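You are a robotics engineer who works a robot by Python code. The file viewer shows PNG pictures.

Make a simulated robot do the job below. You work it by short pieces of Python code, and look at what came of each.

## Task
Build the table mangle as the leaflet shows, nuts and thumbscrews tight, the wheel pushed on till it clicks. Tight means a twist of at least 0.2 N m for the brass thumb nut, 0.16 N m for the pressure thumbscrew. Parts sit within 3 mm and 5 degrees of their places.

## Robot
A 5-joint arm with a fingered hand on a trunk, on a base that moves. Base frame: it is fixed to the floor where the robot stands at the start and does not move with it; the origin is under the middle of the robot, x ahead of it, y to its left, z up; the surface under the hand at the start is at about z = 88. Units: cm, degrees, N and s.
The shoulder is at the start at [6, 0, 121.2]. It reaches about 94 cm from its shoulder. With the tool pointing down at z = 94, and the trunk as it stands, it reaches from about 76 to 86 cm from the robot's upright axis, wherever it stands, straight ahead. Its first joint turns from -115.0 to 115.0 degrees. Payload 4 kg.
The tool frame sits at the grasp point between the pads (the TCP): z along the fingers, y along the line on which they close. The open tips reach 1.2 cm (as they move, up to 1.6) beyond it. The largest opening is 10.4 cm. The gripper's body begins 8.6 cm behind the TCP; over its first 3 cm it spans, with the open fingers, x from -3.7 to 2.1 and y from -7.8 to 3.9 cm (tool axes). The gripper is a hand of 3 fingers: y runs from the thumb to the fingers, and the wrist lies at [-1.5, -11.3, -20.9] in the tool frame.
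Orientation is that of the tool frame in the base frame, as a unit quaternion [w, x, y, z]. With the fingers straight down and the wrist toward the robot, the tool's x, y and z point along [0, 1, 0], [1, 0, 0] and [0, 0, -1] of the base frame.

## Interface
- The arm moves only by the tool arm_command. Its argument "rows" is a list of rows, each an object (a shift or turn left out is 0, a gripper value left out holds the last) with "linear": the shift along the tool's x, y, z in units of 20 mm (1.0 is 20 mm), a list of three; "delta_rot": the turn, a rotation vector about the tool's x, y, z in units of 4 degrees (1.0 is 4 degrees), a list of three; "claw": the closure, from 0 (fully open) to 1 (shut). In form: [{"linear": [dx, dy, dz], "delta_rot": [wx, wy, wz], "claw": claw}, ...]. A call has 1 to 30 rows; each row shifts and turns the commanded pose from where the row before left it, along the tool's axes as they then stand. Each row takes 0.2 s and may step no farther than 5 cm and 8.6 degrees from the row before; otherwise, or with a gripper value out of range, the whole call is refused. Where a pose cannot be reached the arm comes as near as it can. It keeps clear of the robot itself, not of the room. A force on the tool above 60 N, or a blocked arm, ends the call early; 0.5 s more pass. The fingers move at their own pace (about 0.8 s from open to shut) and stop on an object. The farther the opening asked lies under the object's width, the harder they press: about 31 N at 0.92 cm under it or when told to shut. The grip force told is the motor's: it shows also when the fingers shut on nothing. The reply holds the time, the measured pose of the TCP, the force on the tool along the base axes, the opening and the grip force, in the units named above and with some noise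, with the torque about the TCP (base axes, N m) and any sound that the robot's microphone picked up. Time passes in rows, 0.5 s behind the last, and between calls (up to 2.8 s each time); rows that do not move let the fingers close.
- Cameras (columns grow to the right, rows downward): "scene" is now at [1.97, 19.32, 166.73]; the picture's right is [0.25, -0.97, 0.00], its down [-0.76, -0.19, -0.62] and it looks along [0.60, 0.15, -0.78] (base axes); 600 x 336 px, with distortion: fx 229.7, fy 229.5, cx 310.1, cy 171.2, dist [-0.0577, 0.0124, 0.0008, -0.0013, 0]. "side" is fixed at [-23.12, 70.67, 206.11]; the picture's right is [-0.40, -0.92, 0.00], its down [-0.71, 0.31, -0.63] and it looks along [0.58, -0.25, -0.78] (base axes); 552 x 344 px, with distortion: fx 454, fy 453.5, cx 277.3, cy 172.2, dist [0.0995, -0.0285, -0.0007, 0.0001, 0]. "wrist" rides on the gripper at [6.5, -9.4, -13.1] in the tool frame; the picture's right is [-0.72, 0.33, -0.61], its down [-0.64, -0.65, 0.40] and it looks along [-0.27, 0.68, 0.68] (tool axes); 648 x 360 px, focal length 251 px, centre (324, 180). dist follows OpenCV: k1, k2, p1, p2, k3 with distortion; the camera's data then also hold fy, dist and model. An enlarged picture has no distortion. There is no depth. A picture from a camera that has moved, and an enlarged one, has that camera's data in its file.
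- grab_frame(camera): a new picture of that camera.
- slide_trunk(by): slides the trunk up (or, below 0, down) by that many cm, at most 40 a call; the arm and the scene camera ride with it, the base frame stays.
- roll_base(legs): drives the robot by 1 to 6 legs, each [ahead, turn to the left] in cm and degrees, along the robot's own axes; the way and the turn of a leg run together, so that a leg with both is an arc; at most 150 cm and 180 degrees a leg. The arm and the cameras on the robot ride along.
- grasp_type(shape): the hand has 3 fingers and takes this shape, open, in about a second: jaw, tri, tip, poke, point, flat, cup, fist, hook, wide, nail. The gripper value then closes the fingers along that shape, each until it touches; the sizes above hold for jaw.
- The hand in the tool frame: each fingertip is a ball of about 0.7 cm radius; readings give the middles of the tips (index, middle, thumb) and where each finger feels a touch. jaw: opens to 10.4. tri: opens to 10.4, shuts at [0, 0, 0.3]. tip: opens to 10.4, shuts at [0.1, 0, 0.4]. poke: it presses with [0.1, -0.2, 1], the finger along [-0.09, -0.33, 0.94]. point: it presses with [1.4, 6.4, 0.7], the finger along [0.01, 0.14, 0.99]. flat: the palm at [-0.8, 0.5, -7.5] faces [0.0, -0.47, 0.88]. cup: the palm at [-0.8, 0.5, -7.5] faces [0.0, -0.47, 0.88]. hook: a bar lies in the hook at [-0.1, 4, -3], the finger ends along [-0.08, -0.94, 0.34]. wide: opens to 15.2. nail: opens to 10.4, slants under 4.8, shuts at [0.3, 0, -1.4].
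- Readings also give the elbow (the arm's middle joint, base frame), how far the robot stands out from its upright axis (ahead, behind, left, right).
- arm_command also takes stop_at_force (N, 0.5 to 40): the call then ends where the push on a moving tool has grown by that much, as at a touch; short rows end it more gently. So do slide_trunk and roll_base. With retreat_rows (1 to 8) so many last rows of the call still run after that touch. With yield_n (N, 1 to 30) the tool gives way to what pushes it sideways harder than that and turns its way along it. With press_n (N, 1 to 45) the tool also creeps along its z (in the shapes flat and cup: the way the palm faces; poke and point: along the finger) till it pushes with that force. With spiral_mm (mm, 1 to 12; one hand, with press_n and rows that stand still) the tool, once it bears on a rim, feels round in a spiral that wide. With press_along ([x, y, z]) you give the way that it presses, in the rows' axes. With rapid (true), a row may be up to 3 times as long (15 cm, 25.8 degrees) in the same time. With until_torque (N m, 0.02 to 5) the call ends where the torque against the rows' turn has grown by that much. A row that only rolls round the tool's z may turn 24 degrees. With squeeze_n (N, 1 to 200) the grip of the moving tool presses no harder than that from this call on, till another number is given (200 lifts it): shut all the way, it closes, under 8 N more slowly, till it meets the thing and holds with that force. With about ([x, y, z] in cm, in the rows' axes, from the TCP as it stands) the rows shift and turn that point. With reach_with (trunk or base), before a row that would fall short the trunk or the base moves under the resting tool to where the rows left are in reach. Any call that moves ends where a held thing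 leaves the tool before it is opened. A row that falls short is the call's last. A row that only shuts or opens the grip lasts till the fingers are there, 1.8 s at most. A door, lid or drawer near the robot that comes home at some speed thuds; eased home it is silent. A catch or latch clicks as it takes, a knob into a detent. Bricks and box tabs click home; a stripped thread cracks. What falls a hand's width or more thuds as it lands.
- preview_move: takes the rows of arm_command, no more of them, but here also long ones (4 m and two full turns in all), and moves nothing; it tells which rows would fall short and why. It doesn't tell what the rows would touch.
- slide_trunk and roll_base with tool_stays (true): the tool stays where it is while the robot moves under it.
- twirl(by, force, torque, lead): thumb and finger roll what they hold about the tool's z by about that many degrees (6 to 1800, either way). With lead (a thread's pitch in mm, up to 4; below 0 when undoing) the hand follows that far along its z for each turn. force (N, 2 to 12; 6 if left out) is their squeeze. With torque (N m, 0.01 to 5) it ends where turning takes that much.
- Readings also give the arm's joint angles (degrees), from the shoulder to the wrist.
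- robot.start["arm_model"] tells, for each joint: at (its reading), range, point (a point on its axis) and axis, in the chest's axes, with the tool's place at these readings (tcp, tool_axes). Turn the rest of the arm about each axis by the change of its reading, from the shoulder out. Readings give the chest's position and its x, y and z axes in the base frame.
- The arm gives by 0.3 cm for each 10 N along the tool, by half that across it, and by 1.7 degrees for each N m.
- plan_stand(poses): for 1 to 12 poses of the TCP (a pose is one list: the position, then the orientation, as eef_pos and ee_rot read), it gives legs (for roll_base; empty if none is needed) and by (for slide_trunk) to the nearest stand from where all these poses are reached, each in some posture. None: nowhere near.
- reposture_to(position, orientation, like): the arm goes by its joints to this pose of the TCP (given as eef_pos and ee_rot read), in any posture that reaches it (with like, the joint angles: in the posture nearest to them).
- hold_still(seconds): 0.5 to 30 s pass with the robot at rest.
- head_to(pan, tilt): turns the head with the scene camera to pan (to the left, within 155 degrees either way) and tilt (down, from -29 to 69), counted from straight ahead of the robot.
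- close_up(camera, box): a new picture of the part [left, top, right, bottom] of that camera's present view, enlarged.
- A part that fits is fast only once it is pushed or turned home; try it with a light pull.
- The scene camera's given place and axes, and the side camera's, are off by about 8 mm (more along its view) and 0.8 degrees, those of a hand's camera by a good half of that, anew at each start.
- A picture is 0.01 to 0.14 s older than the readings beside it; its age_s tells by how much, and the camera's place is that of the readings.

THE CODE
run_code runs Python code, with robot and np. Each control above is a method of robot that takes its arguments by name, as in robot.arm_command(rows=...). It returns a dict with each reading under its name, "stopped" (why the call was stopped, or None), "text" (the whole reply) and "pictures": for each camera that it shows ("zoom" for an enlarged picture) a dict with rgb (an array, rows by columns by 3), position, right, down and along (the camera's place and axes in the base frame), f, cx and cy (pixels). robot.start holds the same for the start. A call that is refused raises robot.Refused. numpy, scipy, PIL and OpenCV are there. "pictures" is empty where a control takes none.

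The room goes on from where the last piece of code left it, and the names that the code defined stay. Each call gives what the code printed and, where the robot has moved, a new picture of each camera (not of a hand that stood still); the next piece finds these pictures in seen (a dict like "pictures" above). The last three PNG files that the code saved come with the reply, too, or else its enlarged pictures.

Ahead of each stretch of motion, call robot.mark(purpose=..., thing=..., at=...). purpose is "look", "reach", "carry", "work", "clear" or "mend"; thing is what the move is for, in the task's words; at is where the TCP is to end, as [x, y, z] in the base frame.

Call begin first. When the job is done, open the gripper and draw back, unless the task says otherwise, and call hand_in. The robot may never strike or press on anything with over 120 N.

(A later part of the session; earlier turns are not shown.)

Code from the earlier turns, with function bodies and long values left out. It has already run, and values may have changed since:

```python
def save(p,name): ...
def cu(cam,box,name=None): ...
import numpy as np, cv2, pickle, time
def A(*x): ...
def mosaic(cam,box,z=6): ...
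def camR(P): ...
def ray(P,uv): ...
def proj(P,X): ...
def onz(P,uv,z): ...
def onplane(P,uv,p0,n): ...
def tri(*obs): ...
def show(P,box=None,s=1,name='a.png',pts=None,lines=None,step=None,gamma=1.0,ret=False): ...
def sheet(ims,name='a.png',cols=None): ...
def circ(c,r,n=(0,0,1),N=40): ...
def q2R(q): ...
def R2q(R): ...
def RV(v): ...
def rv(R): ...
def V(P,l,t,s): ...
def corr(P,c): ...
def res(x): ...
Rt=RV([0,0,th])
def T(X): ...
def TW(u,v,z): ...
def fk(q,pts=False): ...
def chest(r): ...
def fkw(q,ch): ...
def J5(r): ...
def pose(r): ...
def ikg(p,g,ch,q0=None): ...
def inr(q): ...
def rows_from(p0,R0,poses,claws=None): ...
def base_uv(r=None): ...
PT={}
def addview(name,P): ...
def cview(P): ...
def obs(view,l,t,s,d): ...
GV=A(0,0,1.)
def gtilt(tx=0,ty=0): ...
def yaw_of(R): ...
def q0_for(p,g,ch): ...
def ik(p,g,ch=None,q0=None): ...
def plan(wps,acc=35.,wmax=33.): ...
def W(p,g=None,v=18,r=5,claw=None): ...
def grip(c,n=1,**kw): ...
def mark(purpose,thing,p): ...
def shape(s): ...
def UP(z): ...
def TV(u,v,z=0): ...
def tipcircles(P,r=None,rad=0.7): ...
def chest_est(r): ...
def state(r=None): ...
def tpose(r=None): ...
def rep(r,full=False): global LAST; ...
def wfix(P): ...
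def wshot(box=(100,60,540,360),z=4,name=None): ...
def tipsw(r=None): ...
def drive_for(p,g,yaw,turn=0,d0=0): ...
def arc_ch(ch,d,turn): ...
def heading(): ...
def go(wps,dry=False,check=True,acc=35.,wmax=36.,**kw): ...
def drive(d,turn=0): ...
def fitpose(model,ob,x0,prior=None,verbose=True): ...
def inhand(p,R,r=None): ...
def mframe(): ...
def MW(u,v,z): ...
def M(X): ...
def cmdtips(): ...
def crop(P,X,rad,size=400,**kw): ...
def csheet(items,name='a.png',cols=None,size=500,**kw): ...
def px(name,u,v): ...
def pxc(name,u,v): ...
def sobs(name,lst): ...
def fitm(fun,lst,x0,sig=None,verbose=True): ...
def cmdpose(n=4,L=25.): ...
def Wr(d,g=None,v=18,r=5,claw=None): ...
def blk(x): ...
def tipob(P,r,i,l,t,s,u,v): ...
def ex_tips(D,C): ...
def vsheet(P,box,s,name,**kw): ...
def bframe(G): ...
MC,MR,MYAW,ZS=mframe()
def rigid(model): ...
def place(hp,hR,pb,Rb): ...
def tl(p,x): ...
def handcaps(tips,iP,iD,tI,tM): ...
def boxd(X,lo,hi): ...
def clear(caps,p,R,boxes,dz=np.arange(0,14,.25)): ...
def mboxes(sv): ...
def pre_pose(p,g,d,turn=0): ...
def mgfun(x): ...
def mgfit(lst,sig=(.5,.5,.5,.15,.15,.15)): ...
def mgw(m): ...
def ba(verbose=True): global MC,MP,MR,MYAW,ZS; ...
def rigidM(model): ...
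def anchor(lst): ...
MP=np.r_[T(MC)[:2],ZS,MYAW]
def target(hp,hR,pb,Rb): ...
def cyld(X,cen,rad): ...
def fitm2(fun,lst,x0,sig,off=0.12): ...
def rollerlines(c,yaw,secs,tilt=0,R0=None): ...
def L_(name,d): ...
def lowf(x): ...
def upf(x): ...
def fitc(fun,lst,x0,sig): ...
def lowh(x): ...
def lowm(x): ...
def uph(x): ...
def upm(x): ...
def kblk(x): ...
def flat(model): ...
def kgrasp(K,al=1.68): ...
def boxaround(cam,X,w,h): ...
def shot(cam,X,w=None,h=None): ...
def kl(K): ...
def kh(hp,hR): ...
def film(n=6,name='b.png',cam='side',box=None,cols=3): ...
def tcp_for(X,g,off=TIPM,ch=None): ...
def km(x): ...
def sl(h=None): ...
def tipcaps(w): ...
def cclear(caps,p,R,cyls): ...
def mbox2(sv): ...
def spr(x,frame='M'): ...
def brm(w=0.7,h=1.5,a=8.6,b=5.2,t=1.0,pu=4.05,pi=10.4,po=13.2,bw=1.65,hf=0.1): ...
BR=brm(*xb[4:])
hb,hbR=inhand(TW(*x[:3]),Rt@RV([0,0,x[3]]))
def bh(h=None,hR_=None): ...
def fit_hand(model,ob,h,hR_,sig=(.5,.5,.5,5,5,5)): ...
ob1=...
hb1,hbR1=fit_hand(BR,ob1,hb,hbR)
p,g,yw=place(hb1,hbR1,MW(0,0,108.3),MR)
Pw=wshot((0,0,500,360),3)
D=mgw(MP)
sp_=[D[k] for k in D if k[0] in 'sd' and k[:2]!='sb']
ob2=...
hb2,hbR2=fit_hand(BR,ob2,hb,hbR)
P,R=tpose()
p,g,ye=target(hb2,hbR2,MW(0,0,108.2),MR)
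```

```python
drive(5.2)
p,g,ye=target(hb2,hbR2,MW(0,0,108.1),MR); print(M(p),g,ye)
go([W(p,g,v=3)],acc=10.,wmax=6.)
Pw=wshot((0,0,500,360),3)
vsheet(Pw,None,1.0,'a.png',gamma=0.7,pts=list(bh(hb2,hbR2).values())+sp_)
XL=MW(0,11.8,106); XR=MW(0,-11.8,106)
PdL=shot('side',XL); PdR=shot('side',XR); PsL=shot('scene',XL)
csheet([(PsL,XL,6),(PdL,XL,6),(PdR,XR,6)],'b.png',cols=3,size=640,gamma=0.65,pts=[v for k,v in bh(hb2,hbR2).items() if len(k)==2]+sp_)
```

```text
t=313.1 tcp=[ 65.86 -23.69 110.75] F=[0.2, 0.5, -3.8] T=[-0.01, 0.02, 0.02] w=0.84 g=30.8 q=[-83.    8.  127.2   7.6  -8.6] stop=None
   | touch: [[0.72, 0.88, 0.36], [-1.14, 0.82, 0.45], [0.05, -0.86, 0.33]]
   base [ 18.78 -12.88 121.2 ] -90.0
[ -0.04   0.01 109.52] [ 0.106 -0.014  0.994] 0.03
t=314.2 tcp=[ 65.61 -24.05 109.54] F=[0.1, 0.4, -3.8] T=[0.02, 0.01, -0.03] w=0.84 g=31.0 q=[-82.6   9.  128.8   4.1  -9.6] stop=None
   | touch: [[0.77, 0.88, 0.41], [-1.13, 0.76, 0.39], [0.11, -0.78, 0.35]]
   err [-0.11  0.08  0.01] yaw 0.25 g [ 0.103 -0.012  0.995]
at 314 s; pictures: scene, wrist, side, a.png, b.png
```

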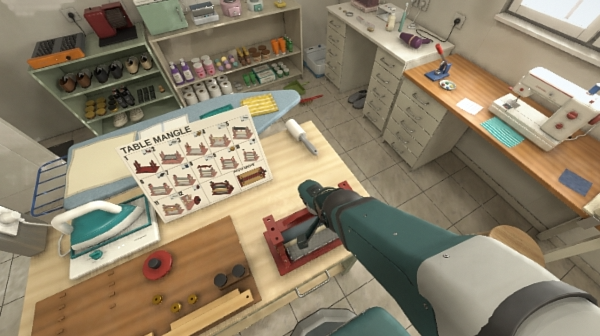

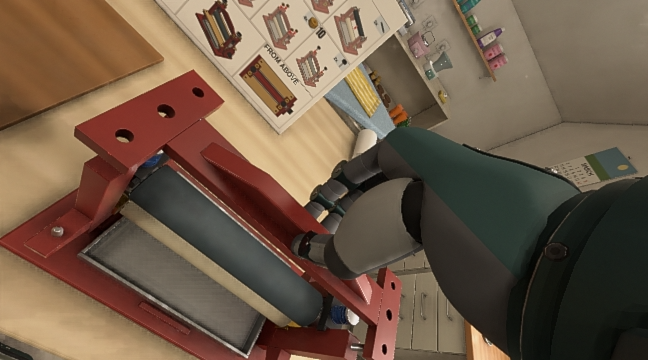

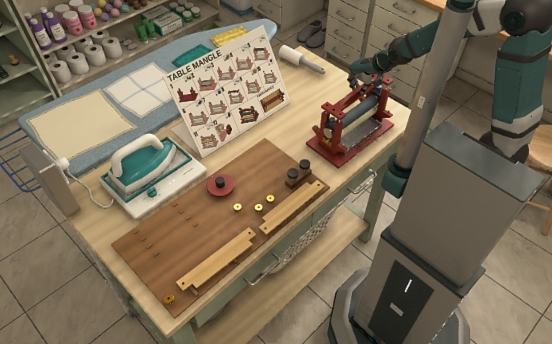

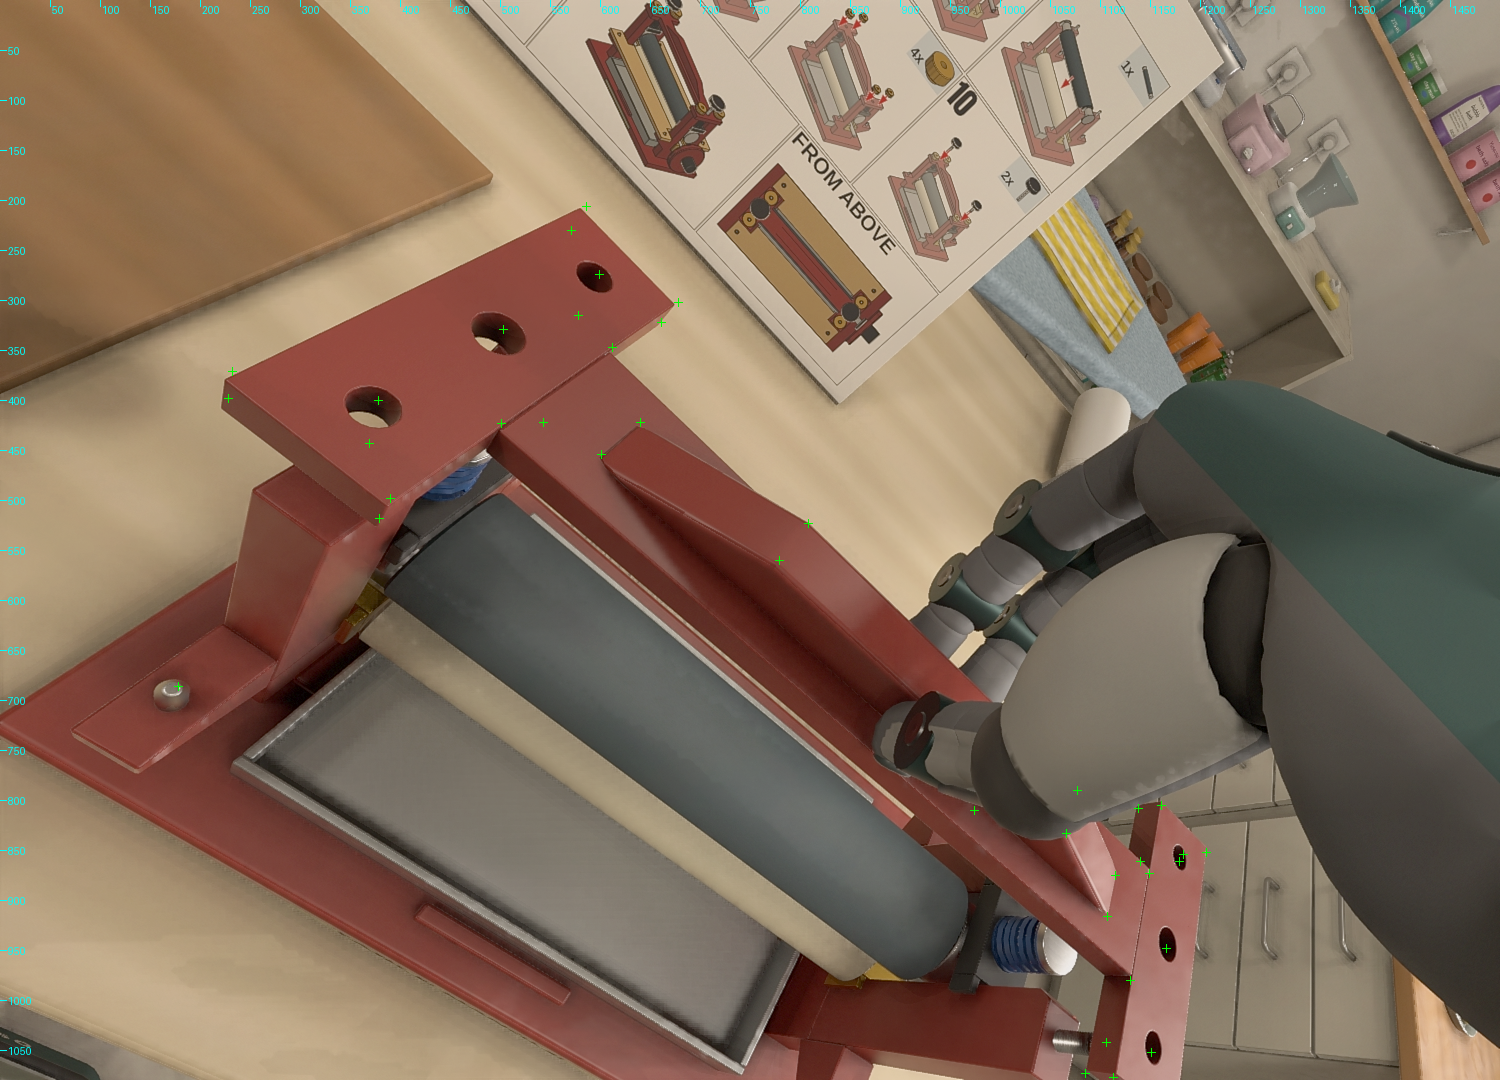

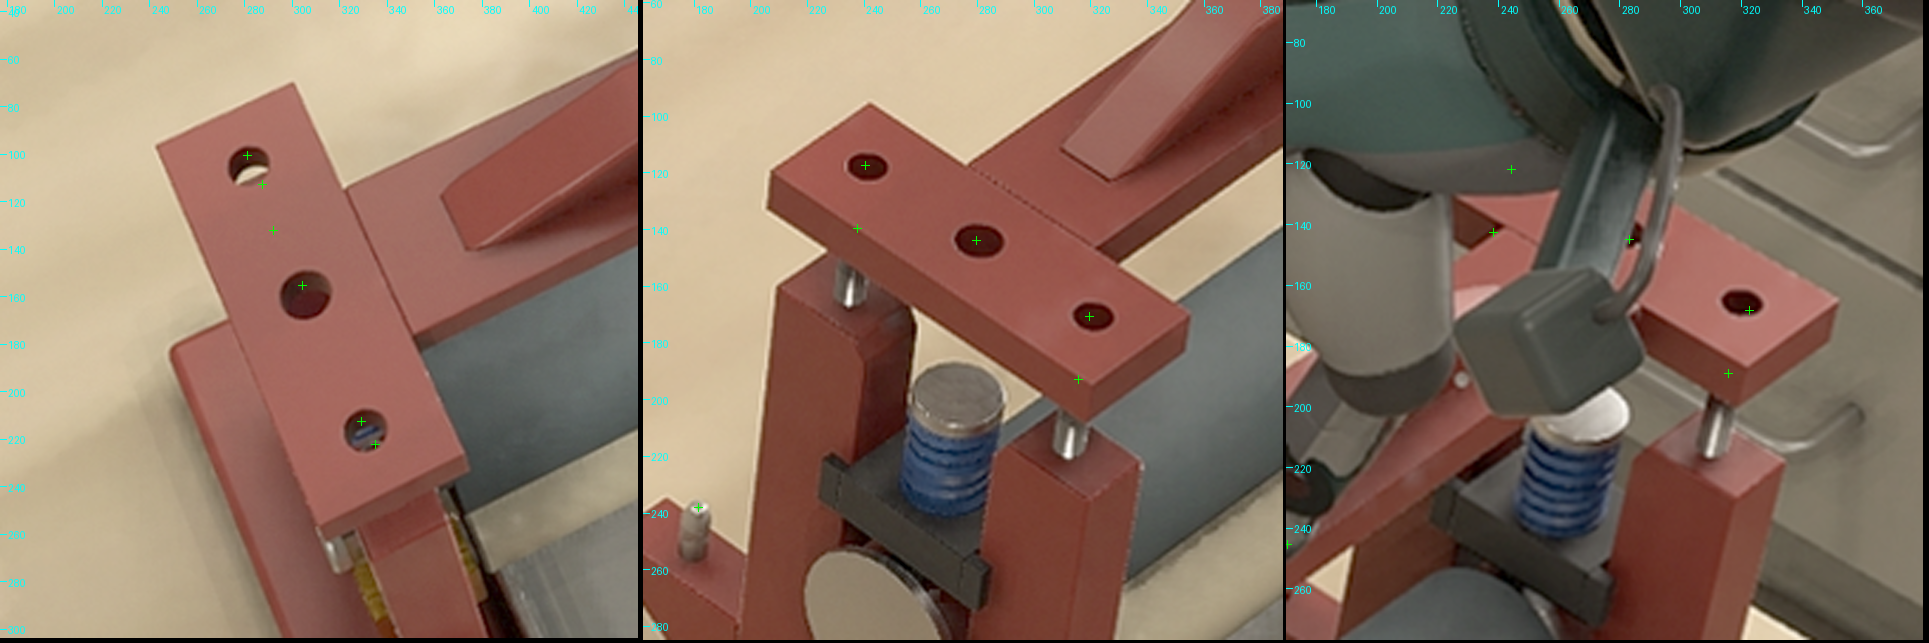

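```python
anchor([('a.png','oLNl',254,490),('a.png','oLNr',328,541),('a.png','dLN',172,691),('a.png','cRNl',1046,989),('a.png','sbRN',1057,1042),('a.png','tLNl',74,731),('a.png','tLNr',137,767),('a.png','bLNl',225,625),('a.png','bLNr',275,661),
 ('b.png','oLFl',779,286),('b.png','oLNl',1091,499),('b.png','oLNr',1143,463),('b.png','dLF',699,508),('b.png','sbLF',850,296),('b.png','sbLN',1071,448),('b.png','oRNl',1736,498),('b.png','oRNr',1785,459),('b.png','sbRN',1714,447)])
obw=L_('a.png',{'LF':(594,276),'LM':(498,333),'LN':(374,406),'RF':(1180,857),'RM':(1168,944),'RN':(1153,1048),'oLN':(226,380),'oLF':(581,209),'iLF':(675,303),'iLN':(388,505),'oRF':(1206,847),'iRF':(1161,803),'ibLN':(378,526),'obLN':(222,406),'bRN':(1131,976),'bLN':(499,429)})
obs_=L_('b.png',{'LF':(867,166),'LM':(979,241),'LN':(1093,316),'RN':(1741,302),'oLF':(771,172),'iLF':(870,103),'oLN':(1090,385),'iLN':(1190,315),'iRN':(1745,367),'oRN':(1838,300)})
for ob in (obw,obw+obs_):
    x=fitm(rigidM(BR),ob,[0,0,108.1,0,0,0],sig=[1,1,1,5,5,5]); D=rigidM(BR)(x)
    print({k:(M(D[k])-BR[k]).round(2) for k in ('LF','LN','RF','RN')})
x=fitm(rigidM(BR),obs_,[0,0,108.1,0,0,0],sig=[1,1,.05,.3,.5,5]); D=rigidM(BR)(x)
print({k:(M(D[k])-BR[k]).round(2) for k in ('LF','LN','RF','RN')})
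```

```text
anchor wrist shift(M) [ 0.05 -0.06  0.08] [0.01 0.04 0.04] res [-0.2 -0.3  0.3  1.6  0.4 -0.9  0.6  2.5 -0.2 -1.3 -1.  -0.5  0.1  0.5 -0.4 -0.6  1.2 -0.3]
anchor side shift(M) [0.01 0.   0.  ] [ 0.   -0.01 -0.  ] res [-0.4 -0.2 -0.6  0.5  0.4 -0.5  0.3 -0.3  0.2  0.3 -0.4  0. ]
anchor side shift(M) [ 0.  0. -0.] [-0. -0. -0.] res [-0.1 -0.3  0.6  0.2 -0.7  0.1]
fit [ -0.06   0.   108.2    0.22   0.16   0.48] res [ 0.7  0.5  0.7  0.1  0.   0.6 -0.5  0.5 -0.6  0.3 -0.  -0.4  0.1 -0.2 -0.3 -1.  -0.4  0.5 -0.1  0.3 -0.   0.5  0.3 -1.3 -0.4 -0.6  0.3  0.3  1.1
  0.2 -0.7 -0.6]
{'LF': array([ -0.16,   0.02, 108.24]), 'LN': array([ -0.16,  -0.02, 108.25]), 'RF': array([  0.04,   0.03, 108.14]), 'RN': array([  0.04,  -0.02, 108.16])}
fit [ -0.04   0.03 108.15  -0.07  -0.11   0.31] res [ 0.3  0.9  0.3  0.3 -0.1  0.4 -0.3  0.3 -1.   0.  -1.  -0.8  0.7 -0.2 -0.5 -0.3 -1.   0.7 -0.5 -0.4  0.5  0.5  0.5 -1.7 -0.6 -1.3  1.2  0.2  0.1
 -0.2 -1.3 -0.9  0.4 -0.1  0.2 -0.1 -0.   0.3  1.1 -0.2  0.5 -1.   0.7 -0.7  0.3 -0.   0.2 -0.5  1.2 -0.7  1.1 -0.5]
{'LF': array([ -0.1 ,   0.05, 108.14]), 'LN': array([ -0.1 ,   0.02, 108.13]), 'RF': array([  0.03,   0.05, 108.17]), 'RN': array([  0.03,   0.02, 108.15])}
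fit [ -0.     0.05 108.1    0.06   0.05   0.43] res [ 0.   0.4 -0.1  0.2 -0.3  0.4 -0.   0.2  0.1 -0.5  0.2 -0.1  0.1  0.1 -0.1 -0.4  0.1 -0.3 -0.1 -0.1]
{'LF': array([ -0.09,   0.07, 108.11]), 'LN': array([ -0.09,   0.03, 108.11]), 'RF': array([  0.09,   0.07, 108.09]), 'RN': array([  0.09,   0.03, 108.09])}
at 314 s; pictures: none, as the robot has not moved
```

```python
Pc,Rc=cmdpose(); gc=Rc.T@A(0,0,-1); g2=gc+A(-0.005,0,0); g2/=np.linalg.norm(g2)
go([W(Pc+MR@A(0.05,-0.02,-0.5),g2,v=1.5,r=0.2),W(Pc+MR@A(0.05,-0.02,-2.7),g2,v=1.8)],stop_at_force=6,acc=10.)
P,R=tpose(); print(M(P+R@hb2))
Pw=wshot((0,0,500,360),3)
vsheet(Pw,None,1.0,'a.png',gamma=0.7,pts=list(bh(hb2,hbR2).values()))
XL=MW(0,11.8,104); XR=MW(0,-11.8,104)
PdL=shot('side',XL); PdR=shot('side',XR); PsL=shot('scene',XL)
csheet([(PsL,XL,6),(PdL,XL,6),(PdR,XR,6)],'b.png',cols=3,size=640,gamma=0.65)
```

```text
t=316.8 tcp=[ 65.85 -24.15 107.18] F=[-0.5, -0.4, -1.5] T=[0.02, 0.03, 0.01] w=0.89 g=30.8 q=[-82.5  12.4 129.4   0.   -9.6] stop=stopped in row 9: the force on the tool changed by as much as was asked; the commanded pose now lies on the row's line, as far along as the tool got
   | touch: [[0.77, 0.74, 0.29], [-1.13, 0.82, 0.36], [0.08, -0.79, 0.37]]
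   | stopped in row 9: the force on the tool changed by as much as was asked; the commanded pose now lies on the row's line, as far along as the tool got
   err [0.09 0.02 0.35] yaw 0.15 g [ 0.103 -0.014  0.995]
[  0.12  -0.02 105.76]
at 322 s; pictures: scene, wrist, side, a.png, b.png
```

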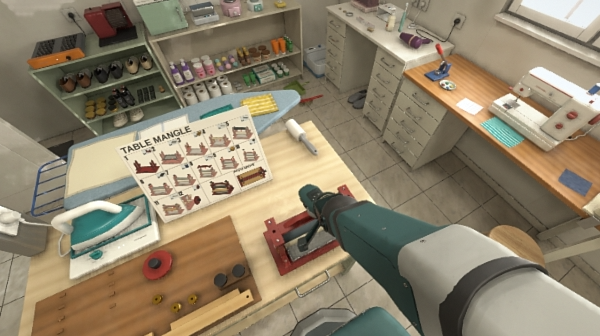

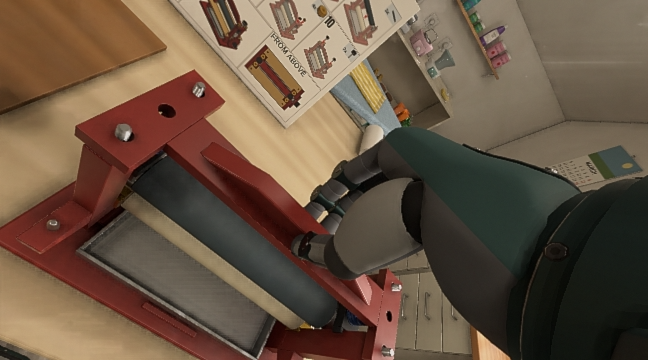

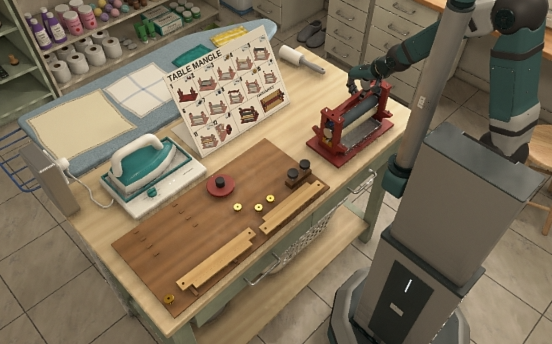

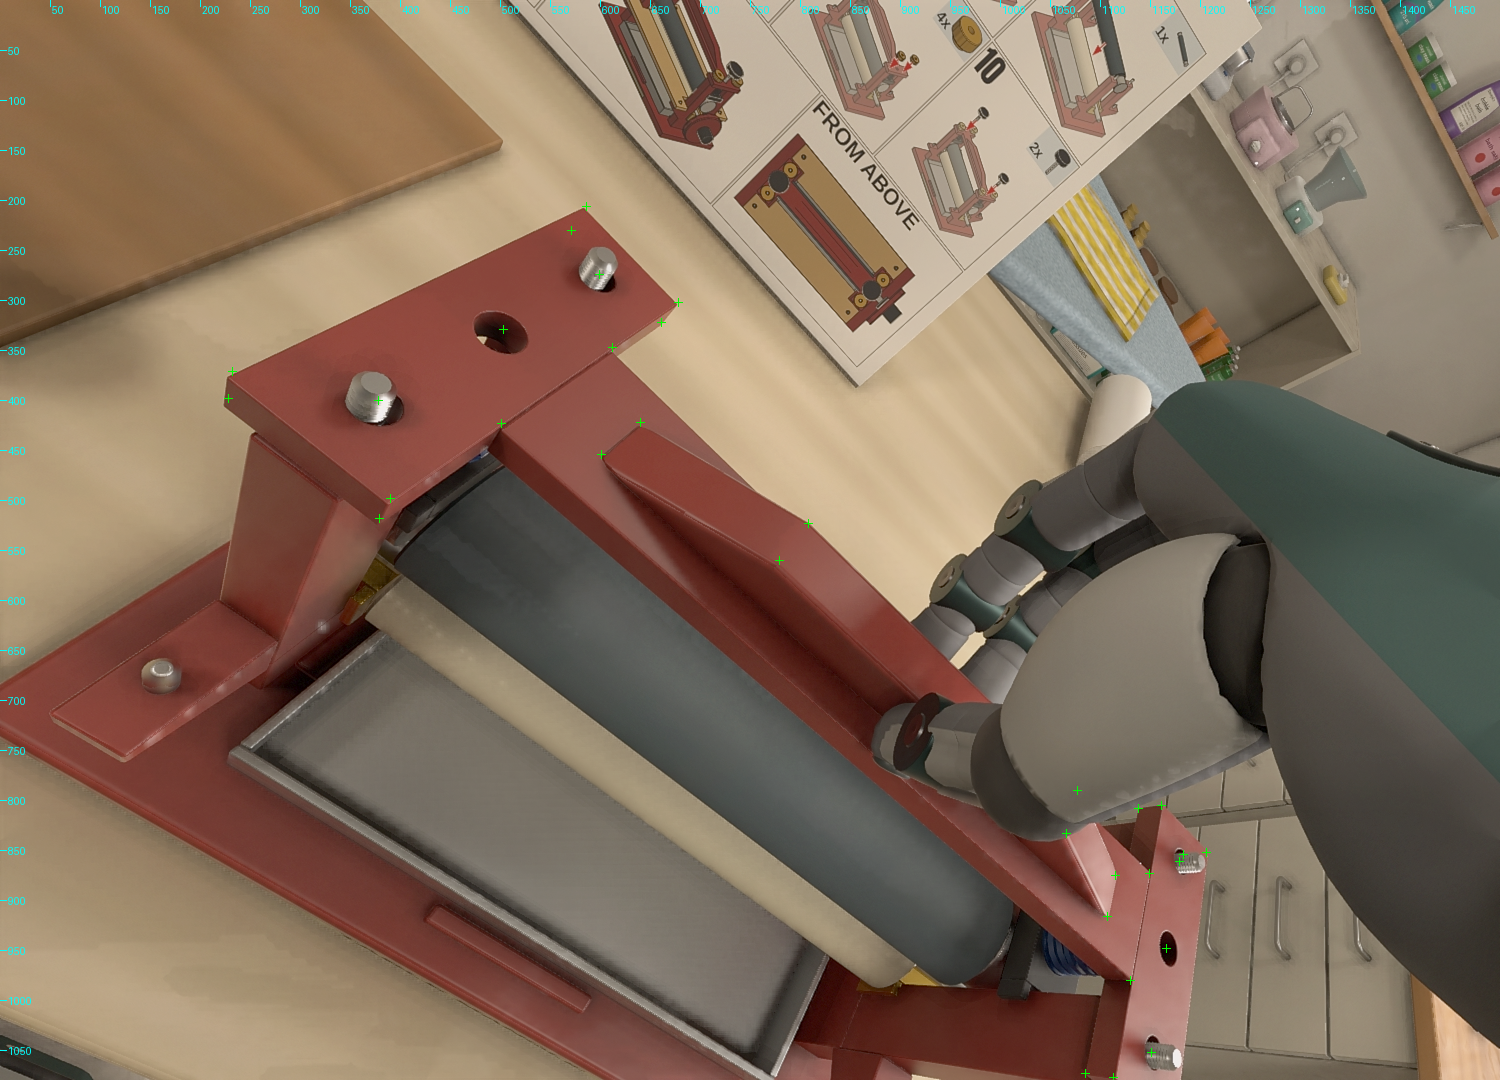

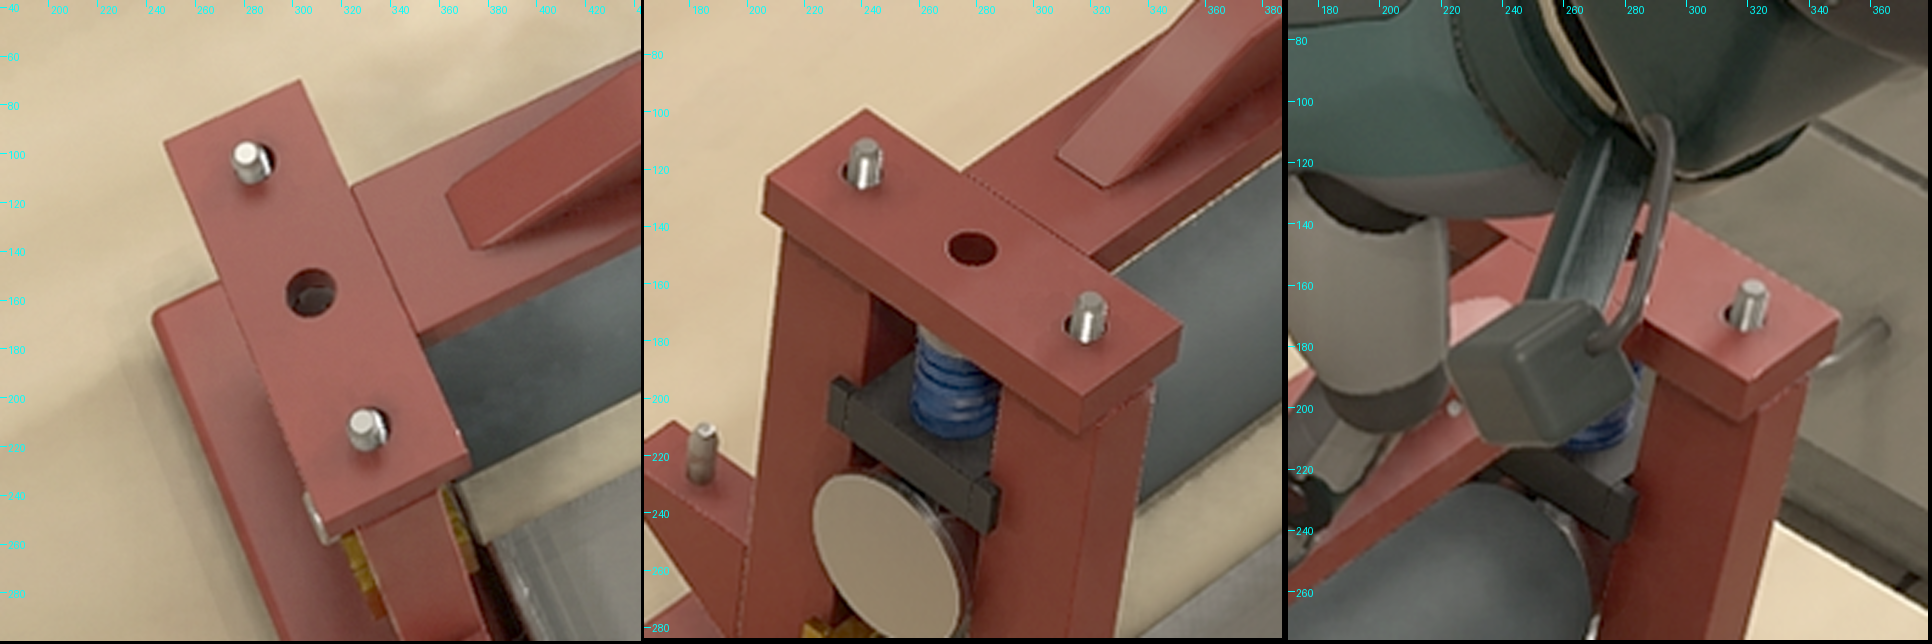

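```python
ch0=state()[3]; d=T(ch0[0])[1]-61.0; c=arc_ch(ch0,d,0)
NUTG=0.52
pN=tcp_for(PT['n1']-UP(NUTG),GV,ch=c); print(T(pN),ik(pN,GV,c)[0])
pp=pre_pose(pN+UP(21),GV,d); print(T(pp),ik(pp,GV)[0])
P0=cmdpose()[0]
go([W(P0+UP(4),v=10,r=2),W(pp,GV,v=16)],dry=True)
go([W(P0+UP(4),v=10,r=2),W(pp,GV,v=16),W(pre_pose(pN,GV,d),GV)],dry=True)
```

```text
[59.35 58.89 90.13] [-93.344  36.709 139.352 -33.066  -0.003]
[ 59.35 -14.96 111.14] [-93.344  -2.305 138.92    6.379  -0.003]
rows 7 qend [-93.3  -2.3 138.9   6.4  -0. ] every row is in reach
fingertips at the last pose, as now bent (base frame): [[61.7, 7.5, 110.8], [62.4, 5.8, 110.7], [59.6, 5.9, 110.8]]
rows 13 qend [-93.3  36.7 139.4 -33.1  -0. ] every row is in reach
fingertips at the last pose, as now bent (base frame): [[61.7, 7.4, 89.8], [62.4, 5.8, 89.7], [59.7, 5.9, 89.8]]
at 327 s; pictures: scene, wrist, side
```

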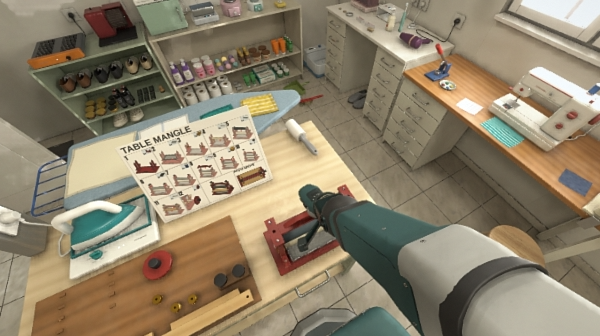

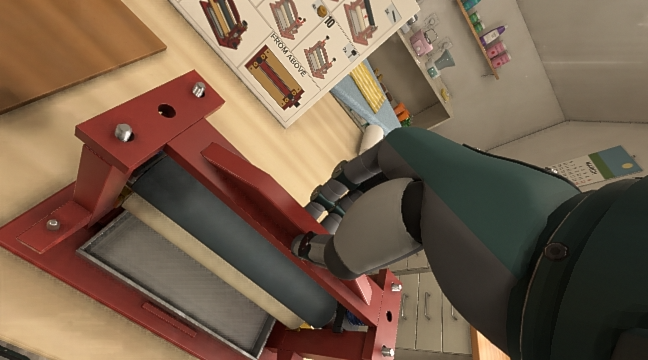

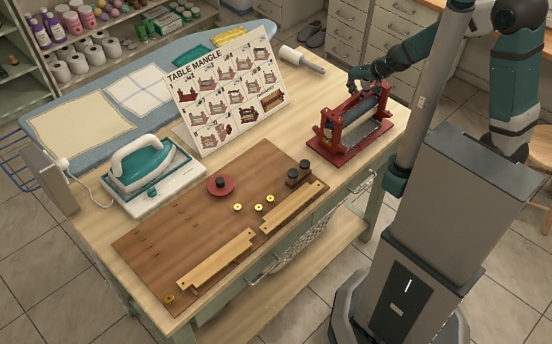

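```python
mark('clear','bridge',P0+UP(4))
grip(0.74,1)
mark('reach','first brass thumb nut',pN)
go([W(P0+UP(4),v=10,r=2),W(pp,GV,v=16)])
drive(d)
pN=tcp_for(PT['n1']-UP(NUTG),GV)
go([W(pN+UP(7),v=18)])
shape('tip')
XK=PT['n1']; Pw=wshot((150,160,420,360),4.5); Pd=shot('side',XK); Ps2=shot('scene',XK)
csheet([(Pw,XK,3.2),(Pd,XK,3.2),(Ps2,XK,3.2)],'a.png',cols=3,size=600,gamma=0.7,lines=[circ(XK,1.3),circ(XK,.35)])
Pd2=shot('side',MW(0,0,100),w=130,h=110)
ln=rollerlines(MW(0,0,98.5),0,[(13.06,1.87)],R0=MR)
csheet([(Pd2,MW(0,0,100),16)],'b.png',size=1000,gamma=0.7,lines=ln)
```

```text
t=328.6 tcp=[ 65.72 -24.14 107.08] F=[-0.13, 0.27, -0.31] T=[0.0, 0.02, -0.04] w=2.57 g=0.1 q=[-82.5  12.4 129.6  -0.1  -9.7] stop=None
t=331.3 tcp=[ 59.39 -14.99 111.24] F=[0.8, 0.0, -0.5] T=[-0.01, -0.03, -0.01] w=2.63 g=0.1 q=[-93.3  -2.4 138.8   6.6   0. ] stop=None
   err [ 0.04 -0.03  0.11] yaw 3.3 g [-0.  0.  1.]
t=335.2 tcp=[ 59.45  58.74 111.24] F=[-0.1, 0.3, 0.2] T=[-0.03, -0.01, 0.03] w=2.63 g=0.1 q=[-93.3  -2.4 138.8   6.6   0. ] stop=None
   base [ 18.79  60.84 121.2 ] -89.93
t=337.0 tcp=[59.3  58.8  97.07] F=[0.0, 0.6, -0.3] T=[-0.02, 0.0, -0.01] w=2.63 g=0.1 q=[-93.4  22.3 142.1 -21.2   0.1] stop=None
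   err [-0.05 -0.09 -0.07] yaw 3.39 g [-0.001  0.004  1.   ]
t=337.9 tcp=[59.34 58.8  97.15] F=[-0.7, 0.4, 0.8] T=[0.01, 0.0, -0.01] w=9.45 g=0.0 q=[-93.4  22.2 142.1 -21.2   0.1] stop=None
   tips [[-0.03, 5.41, 0.45], [-0.9, -0.33, -4.57], [0.02, -5.75, 0.15]]
at 342 s; pictures: scene, wrist, side, a.png, b.png
```

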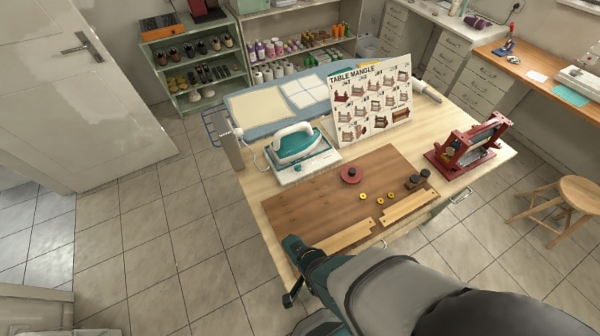

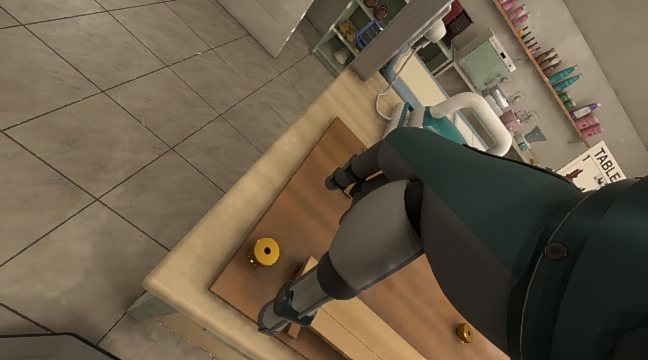

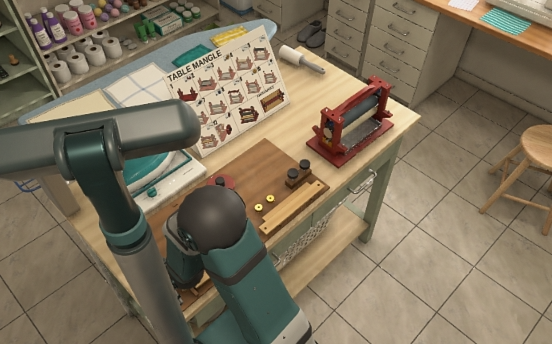

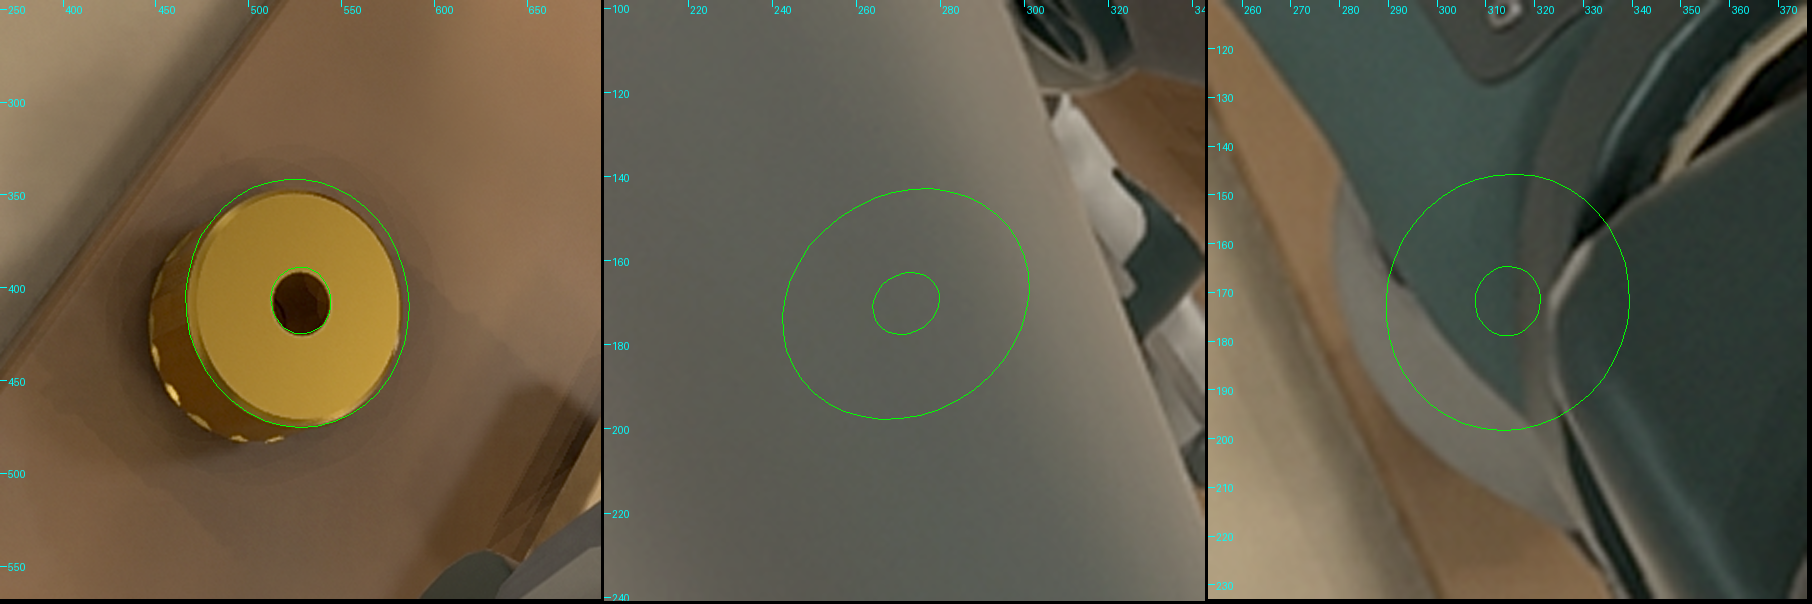

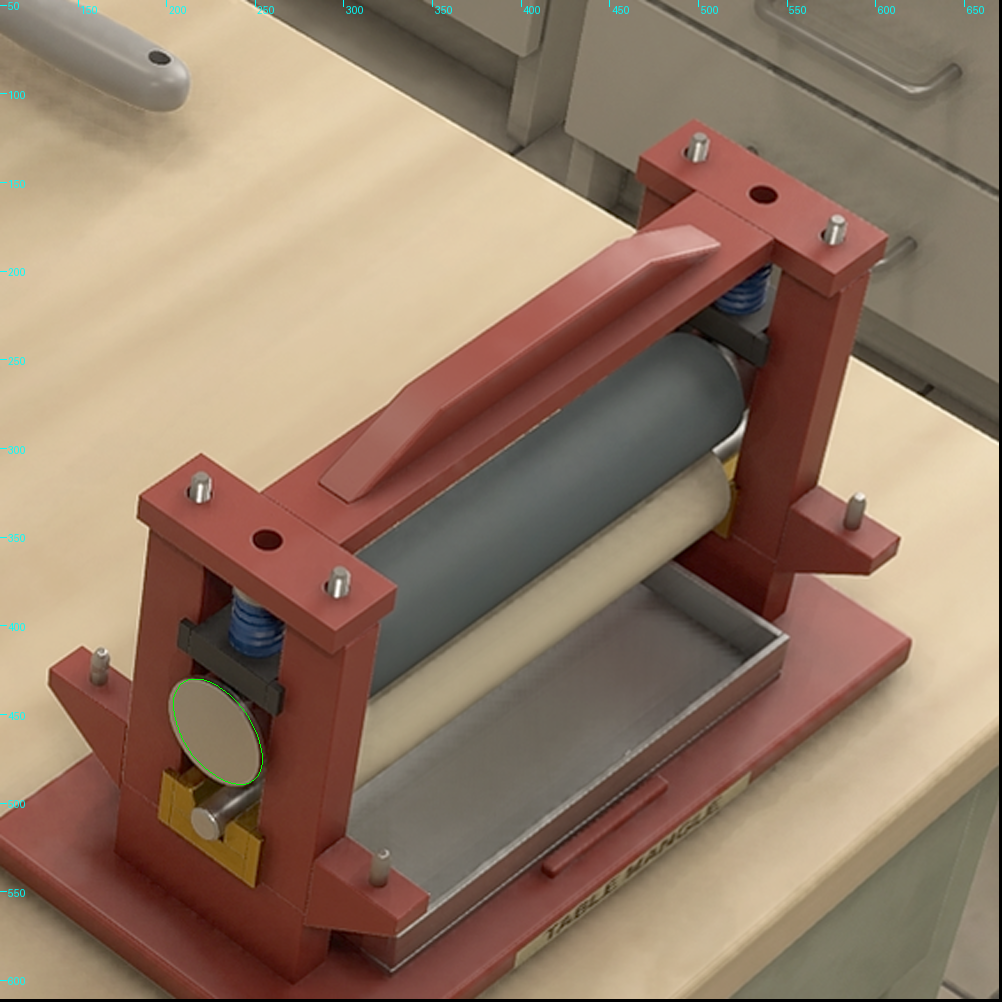

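```python
pN=tcp_for(PT['n1']+TV(-0.03,-0.02,0)-UP(NUTG),GV)
go([W(pN+UP(2.0),v=8,r=1,claw=0.63),W(pN,v=4)],squeeze_n=14)
print([T(t) for t in tipsw()])
grip(1.0,2)
Pw=wshot((230,160,420,340),5)
csheet([(Pw,XK,3.0)],'a.png',size=700,gamma=0.7,lines=[circ(XK,1.2),circ(XK,.35)])
print([T(t) for t in tipsw()])
```

```text
t=346.7 tcp=[59.52 58.81 90.19] F=[-0.5, 0.5, 0.3] T=[0.01, 0.02, -0.03] w=4.02 g=7.5 q=[-93.4  36.7 139.1 -32.9   0.1] stop=None
   err [ 0.2  -0.05  0.05] yaw 3.39 g [-0.001 -0.002  1.   ]
[array([61.83, 58.98, 89.93]), array([59.17, 57.89, 95.05]), array([56.88, 58.6 , 89.85])]
t=348.6 tcp=[59.37 58.8  90.09] F=[-0.19, 0.0, -0.12] T=[0.01, -0.05, 0.03] w=1.76 g=13.8 q=[-93.4  36.8 139.2 -32.9   0.1] stop=None
   | touch: [[0.03, 1.18, 0.32], -, [0.13, -1.29, 0.3]]
[array([60.87, 58.89, 89.77]), array([59.13, 57.84, 95.36]), array([57.58, 58.72, 89.79])]
at 349 s; pictures: scene, wrist, side, a.png
```

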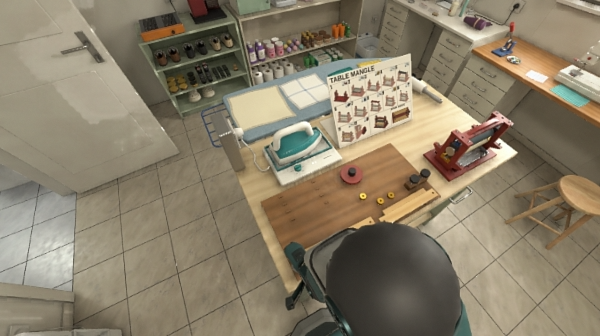

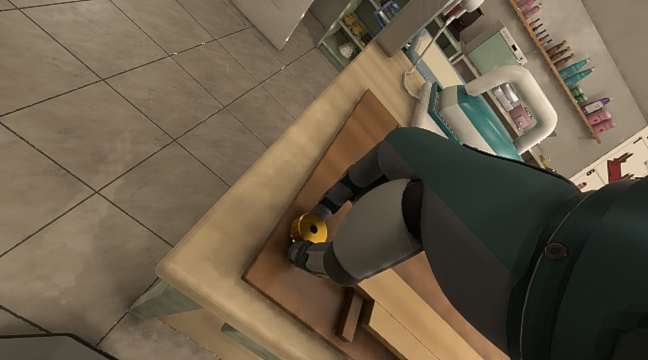

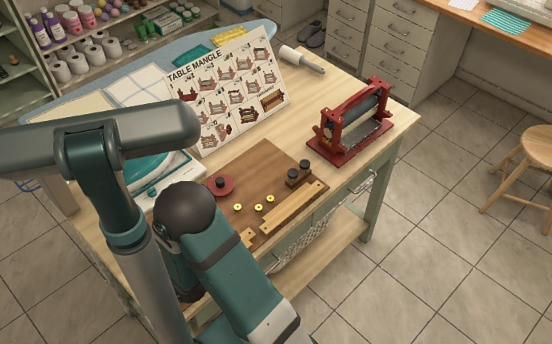

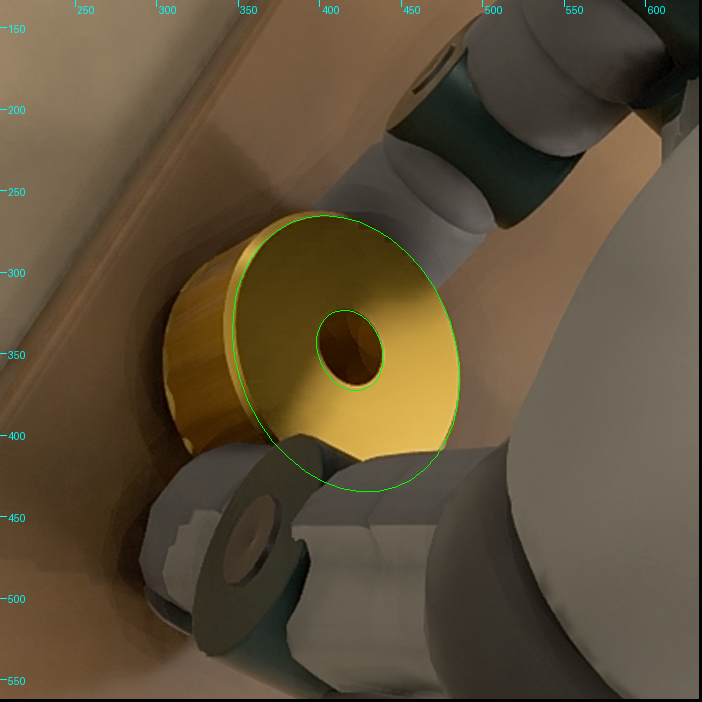

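```python
hn,hnR=inhand(PT['n1'],Rt); print(hn)
ch0=state()[3]; d=T(ch0[0])[1]-21.5; c=arc_ch(ch0,d,0)
P0=cmdpose()[0]
for nm,X in (('n2',PT['n2']),('n3',PT['n3']),('ts2',PT['ts2']),('RF',MW(2.8,-11.8,110)),('RN',MW(-2.8,-11.8,108)),('LN',MW(-2.8,11.8,108))):
    q,e,R=ik(X,GV,c); Pc,Rc=cmdpose(); p_,R_=fkw(q,ch0)
    tx=robot.preview_move(rows=rows_from(Pc,Rc,[(p_,R_)]))['text']
    print(nm,q.round(1),round(e,3),tx[:150].replace('\n',' '))
```

```text
[ 0.134 -0.085 -0.238]
n2 [-100.5   42.2  119.9  -19.1   -0. ] 0.0 every row is in reach fingertips at the last pose, as now bent (base frame): [[43.4, 86.2, 89.9], [42.3, 84.5, 95.7], [40.6, 84.5, 90.0]]
n3 [-96.   38.7 130.3 -26.   -0. ] 0.0 every row is in reach fingertips at the last pose, as now bent (base frame): [[40.6, 80.2, 89.9], [39.4, 78.6, 95.7], [37.7, 78.7, 90.0]]
ts2 [-70.9  32.5 128.6 -18.1   0. ] 0.0 every row is in reach fingertips at the last pose, as now bent (base frame): [[48.0, 60.3, 94.2], [46.2, 59.4, 100.0], [44.7, 60.3, 94.3]]
RF [-42.7  44.6  70.8  27.6   0. ] 0.0 would fall short: row 1 (row 1: the arm can't take that pose from this posture; short by 54.9 cm and 46.0 degrees; another posture of the arm reaches 
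RN [-39.2  39.5  83.4  20.2   0. ] 0.0 would fall short: row 1 (row 1: the arm can't take that pose from this posture; short by 52.5 cm and 48.0 degrees; another posture of the arm reaches 
LN [-56.3  18.1 118.8   6.    0. ] 0.0 every row is in reach fingertips at the last pose, as now bent (base frame): [[51.5, 46.7, 107.6], [49.5, 46.3, 113.4], [48.3, 47.5, 107.7]]
at 349 s; pictures: scene, wrist, side
```

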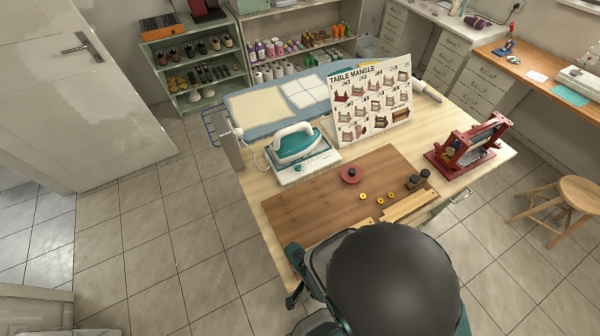

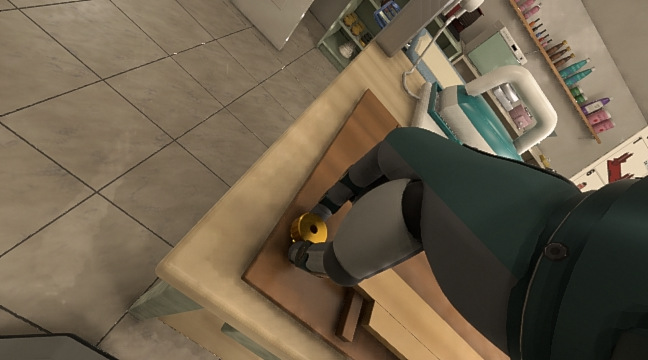

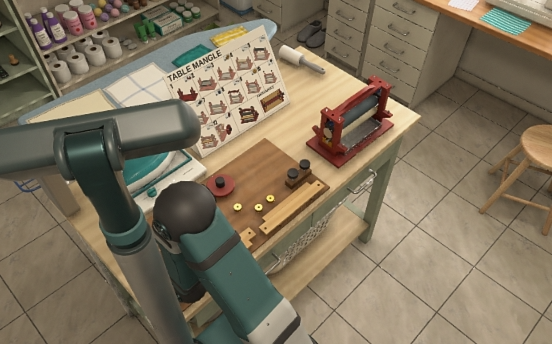

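```python
ST=mgw(MP)['sRF']
pH=tcp_for(ST+UP(2.3),GV,hn,ch=c); pp=pre_pose(pH+UP(2.5),GV,d); print(T(pp))
mark('carry','first brass thumb nut',pH-UP(0.8))
go([W(P0+UP(9),v=14,r=7),W(TW(66,25,111),v=23,r=10),W(pp,v=23)])
drive(d)
pH=tcp_for(ST+UP(2.3),GV,hn)
go([W(pH,v=5)])
def nl(h=None):
    P,R=tpose(); t=P+R@(hn if h is None else h); n=R@hnR[:,2]; return [circ(t,1.2,n),circ(t,.35,n),circ(t-n*1.6,.35,n),circ(t-n*1.1,1.25,n)]
X=ST+UP(0.8)
Pw=wshot((200,140,440,360),5); Ps2=shot('scene',X); Pd=shot('side',X)
bpts=[MW(0.05,-0.02,105.66)+MR@v for k,v in BR.items() if k[0] in 'io' and k[1]!='b']+[mgw(MP)[k] for k in ('sRF','sRN','sLF','sLN')]
csheet([(Pw,X,4.5),(Ps2,X,5),(Pd,X,5)],'a.png',cols=3,size=640,gamma=0.65,lines=nl(),pts=bpts)
```

```text
[ 68.26   3.18 111.03]
t=352.8 tcp=[ 68.33   3.17 111.04] F=[-0.1, 0.6, -0.6] T=[-0.02, -0.02, 0.01] w=1.76 g=13.6 q=[-42.6  44.2  69.7  29.1   0. ] stop=None
   | touch: [[0.03, 1.22, 0.42], -, [0.1, -1.23, 0.26]]
   err [ 0.07 -0.01  0.01] yaw -47.33 g [0. 0. 1.]
t=355.8 tcp=[ 68.69 -36.18 111.17] F=[0.7, 0.7, -1.1] T=[0.03, -0.01, 0.0] w=1.78 g=13.7 q=[-42.5  44.1  69.7  29.1   0. ] stop=None
   | touch: [[-0.01, 1.24, 0.39], -, [-0.08, -1.13, 0.31]]
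   base [ 18.88  21.35 121.2 ] -89.69
t=357.0 tcp=[ 68.23 -36.12 108.66] F=[0.2, -0.5, -0.2] T=[0.01, -0.02, 0.0] w=1.79 g=14.1 q=[-42.3  45.2  72.   25.8  -0.2] stop=None
   | touch: [[-0.01, 1.26, 0.34], -, [-0.08, -1.22, 0.33]]
   err [-0.08  0.02  0.13] yaw -47.24 g [ 0.002 -0.     1.   ]
at 357 s; pictures: scene, wrist, side, a.png
```

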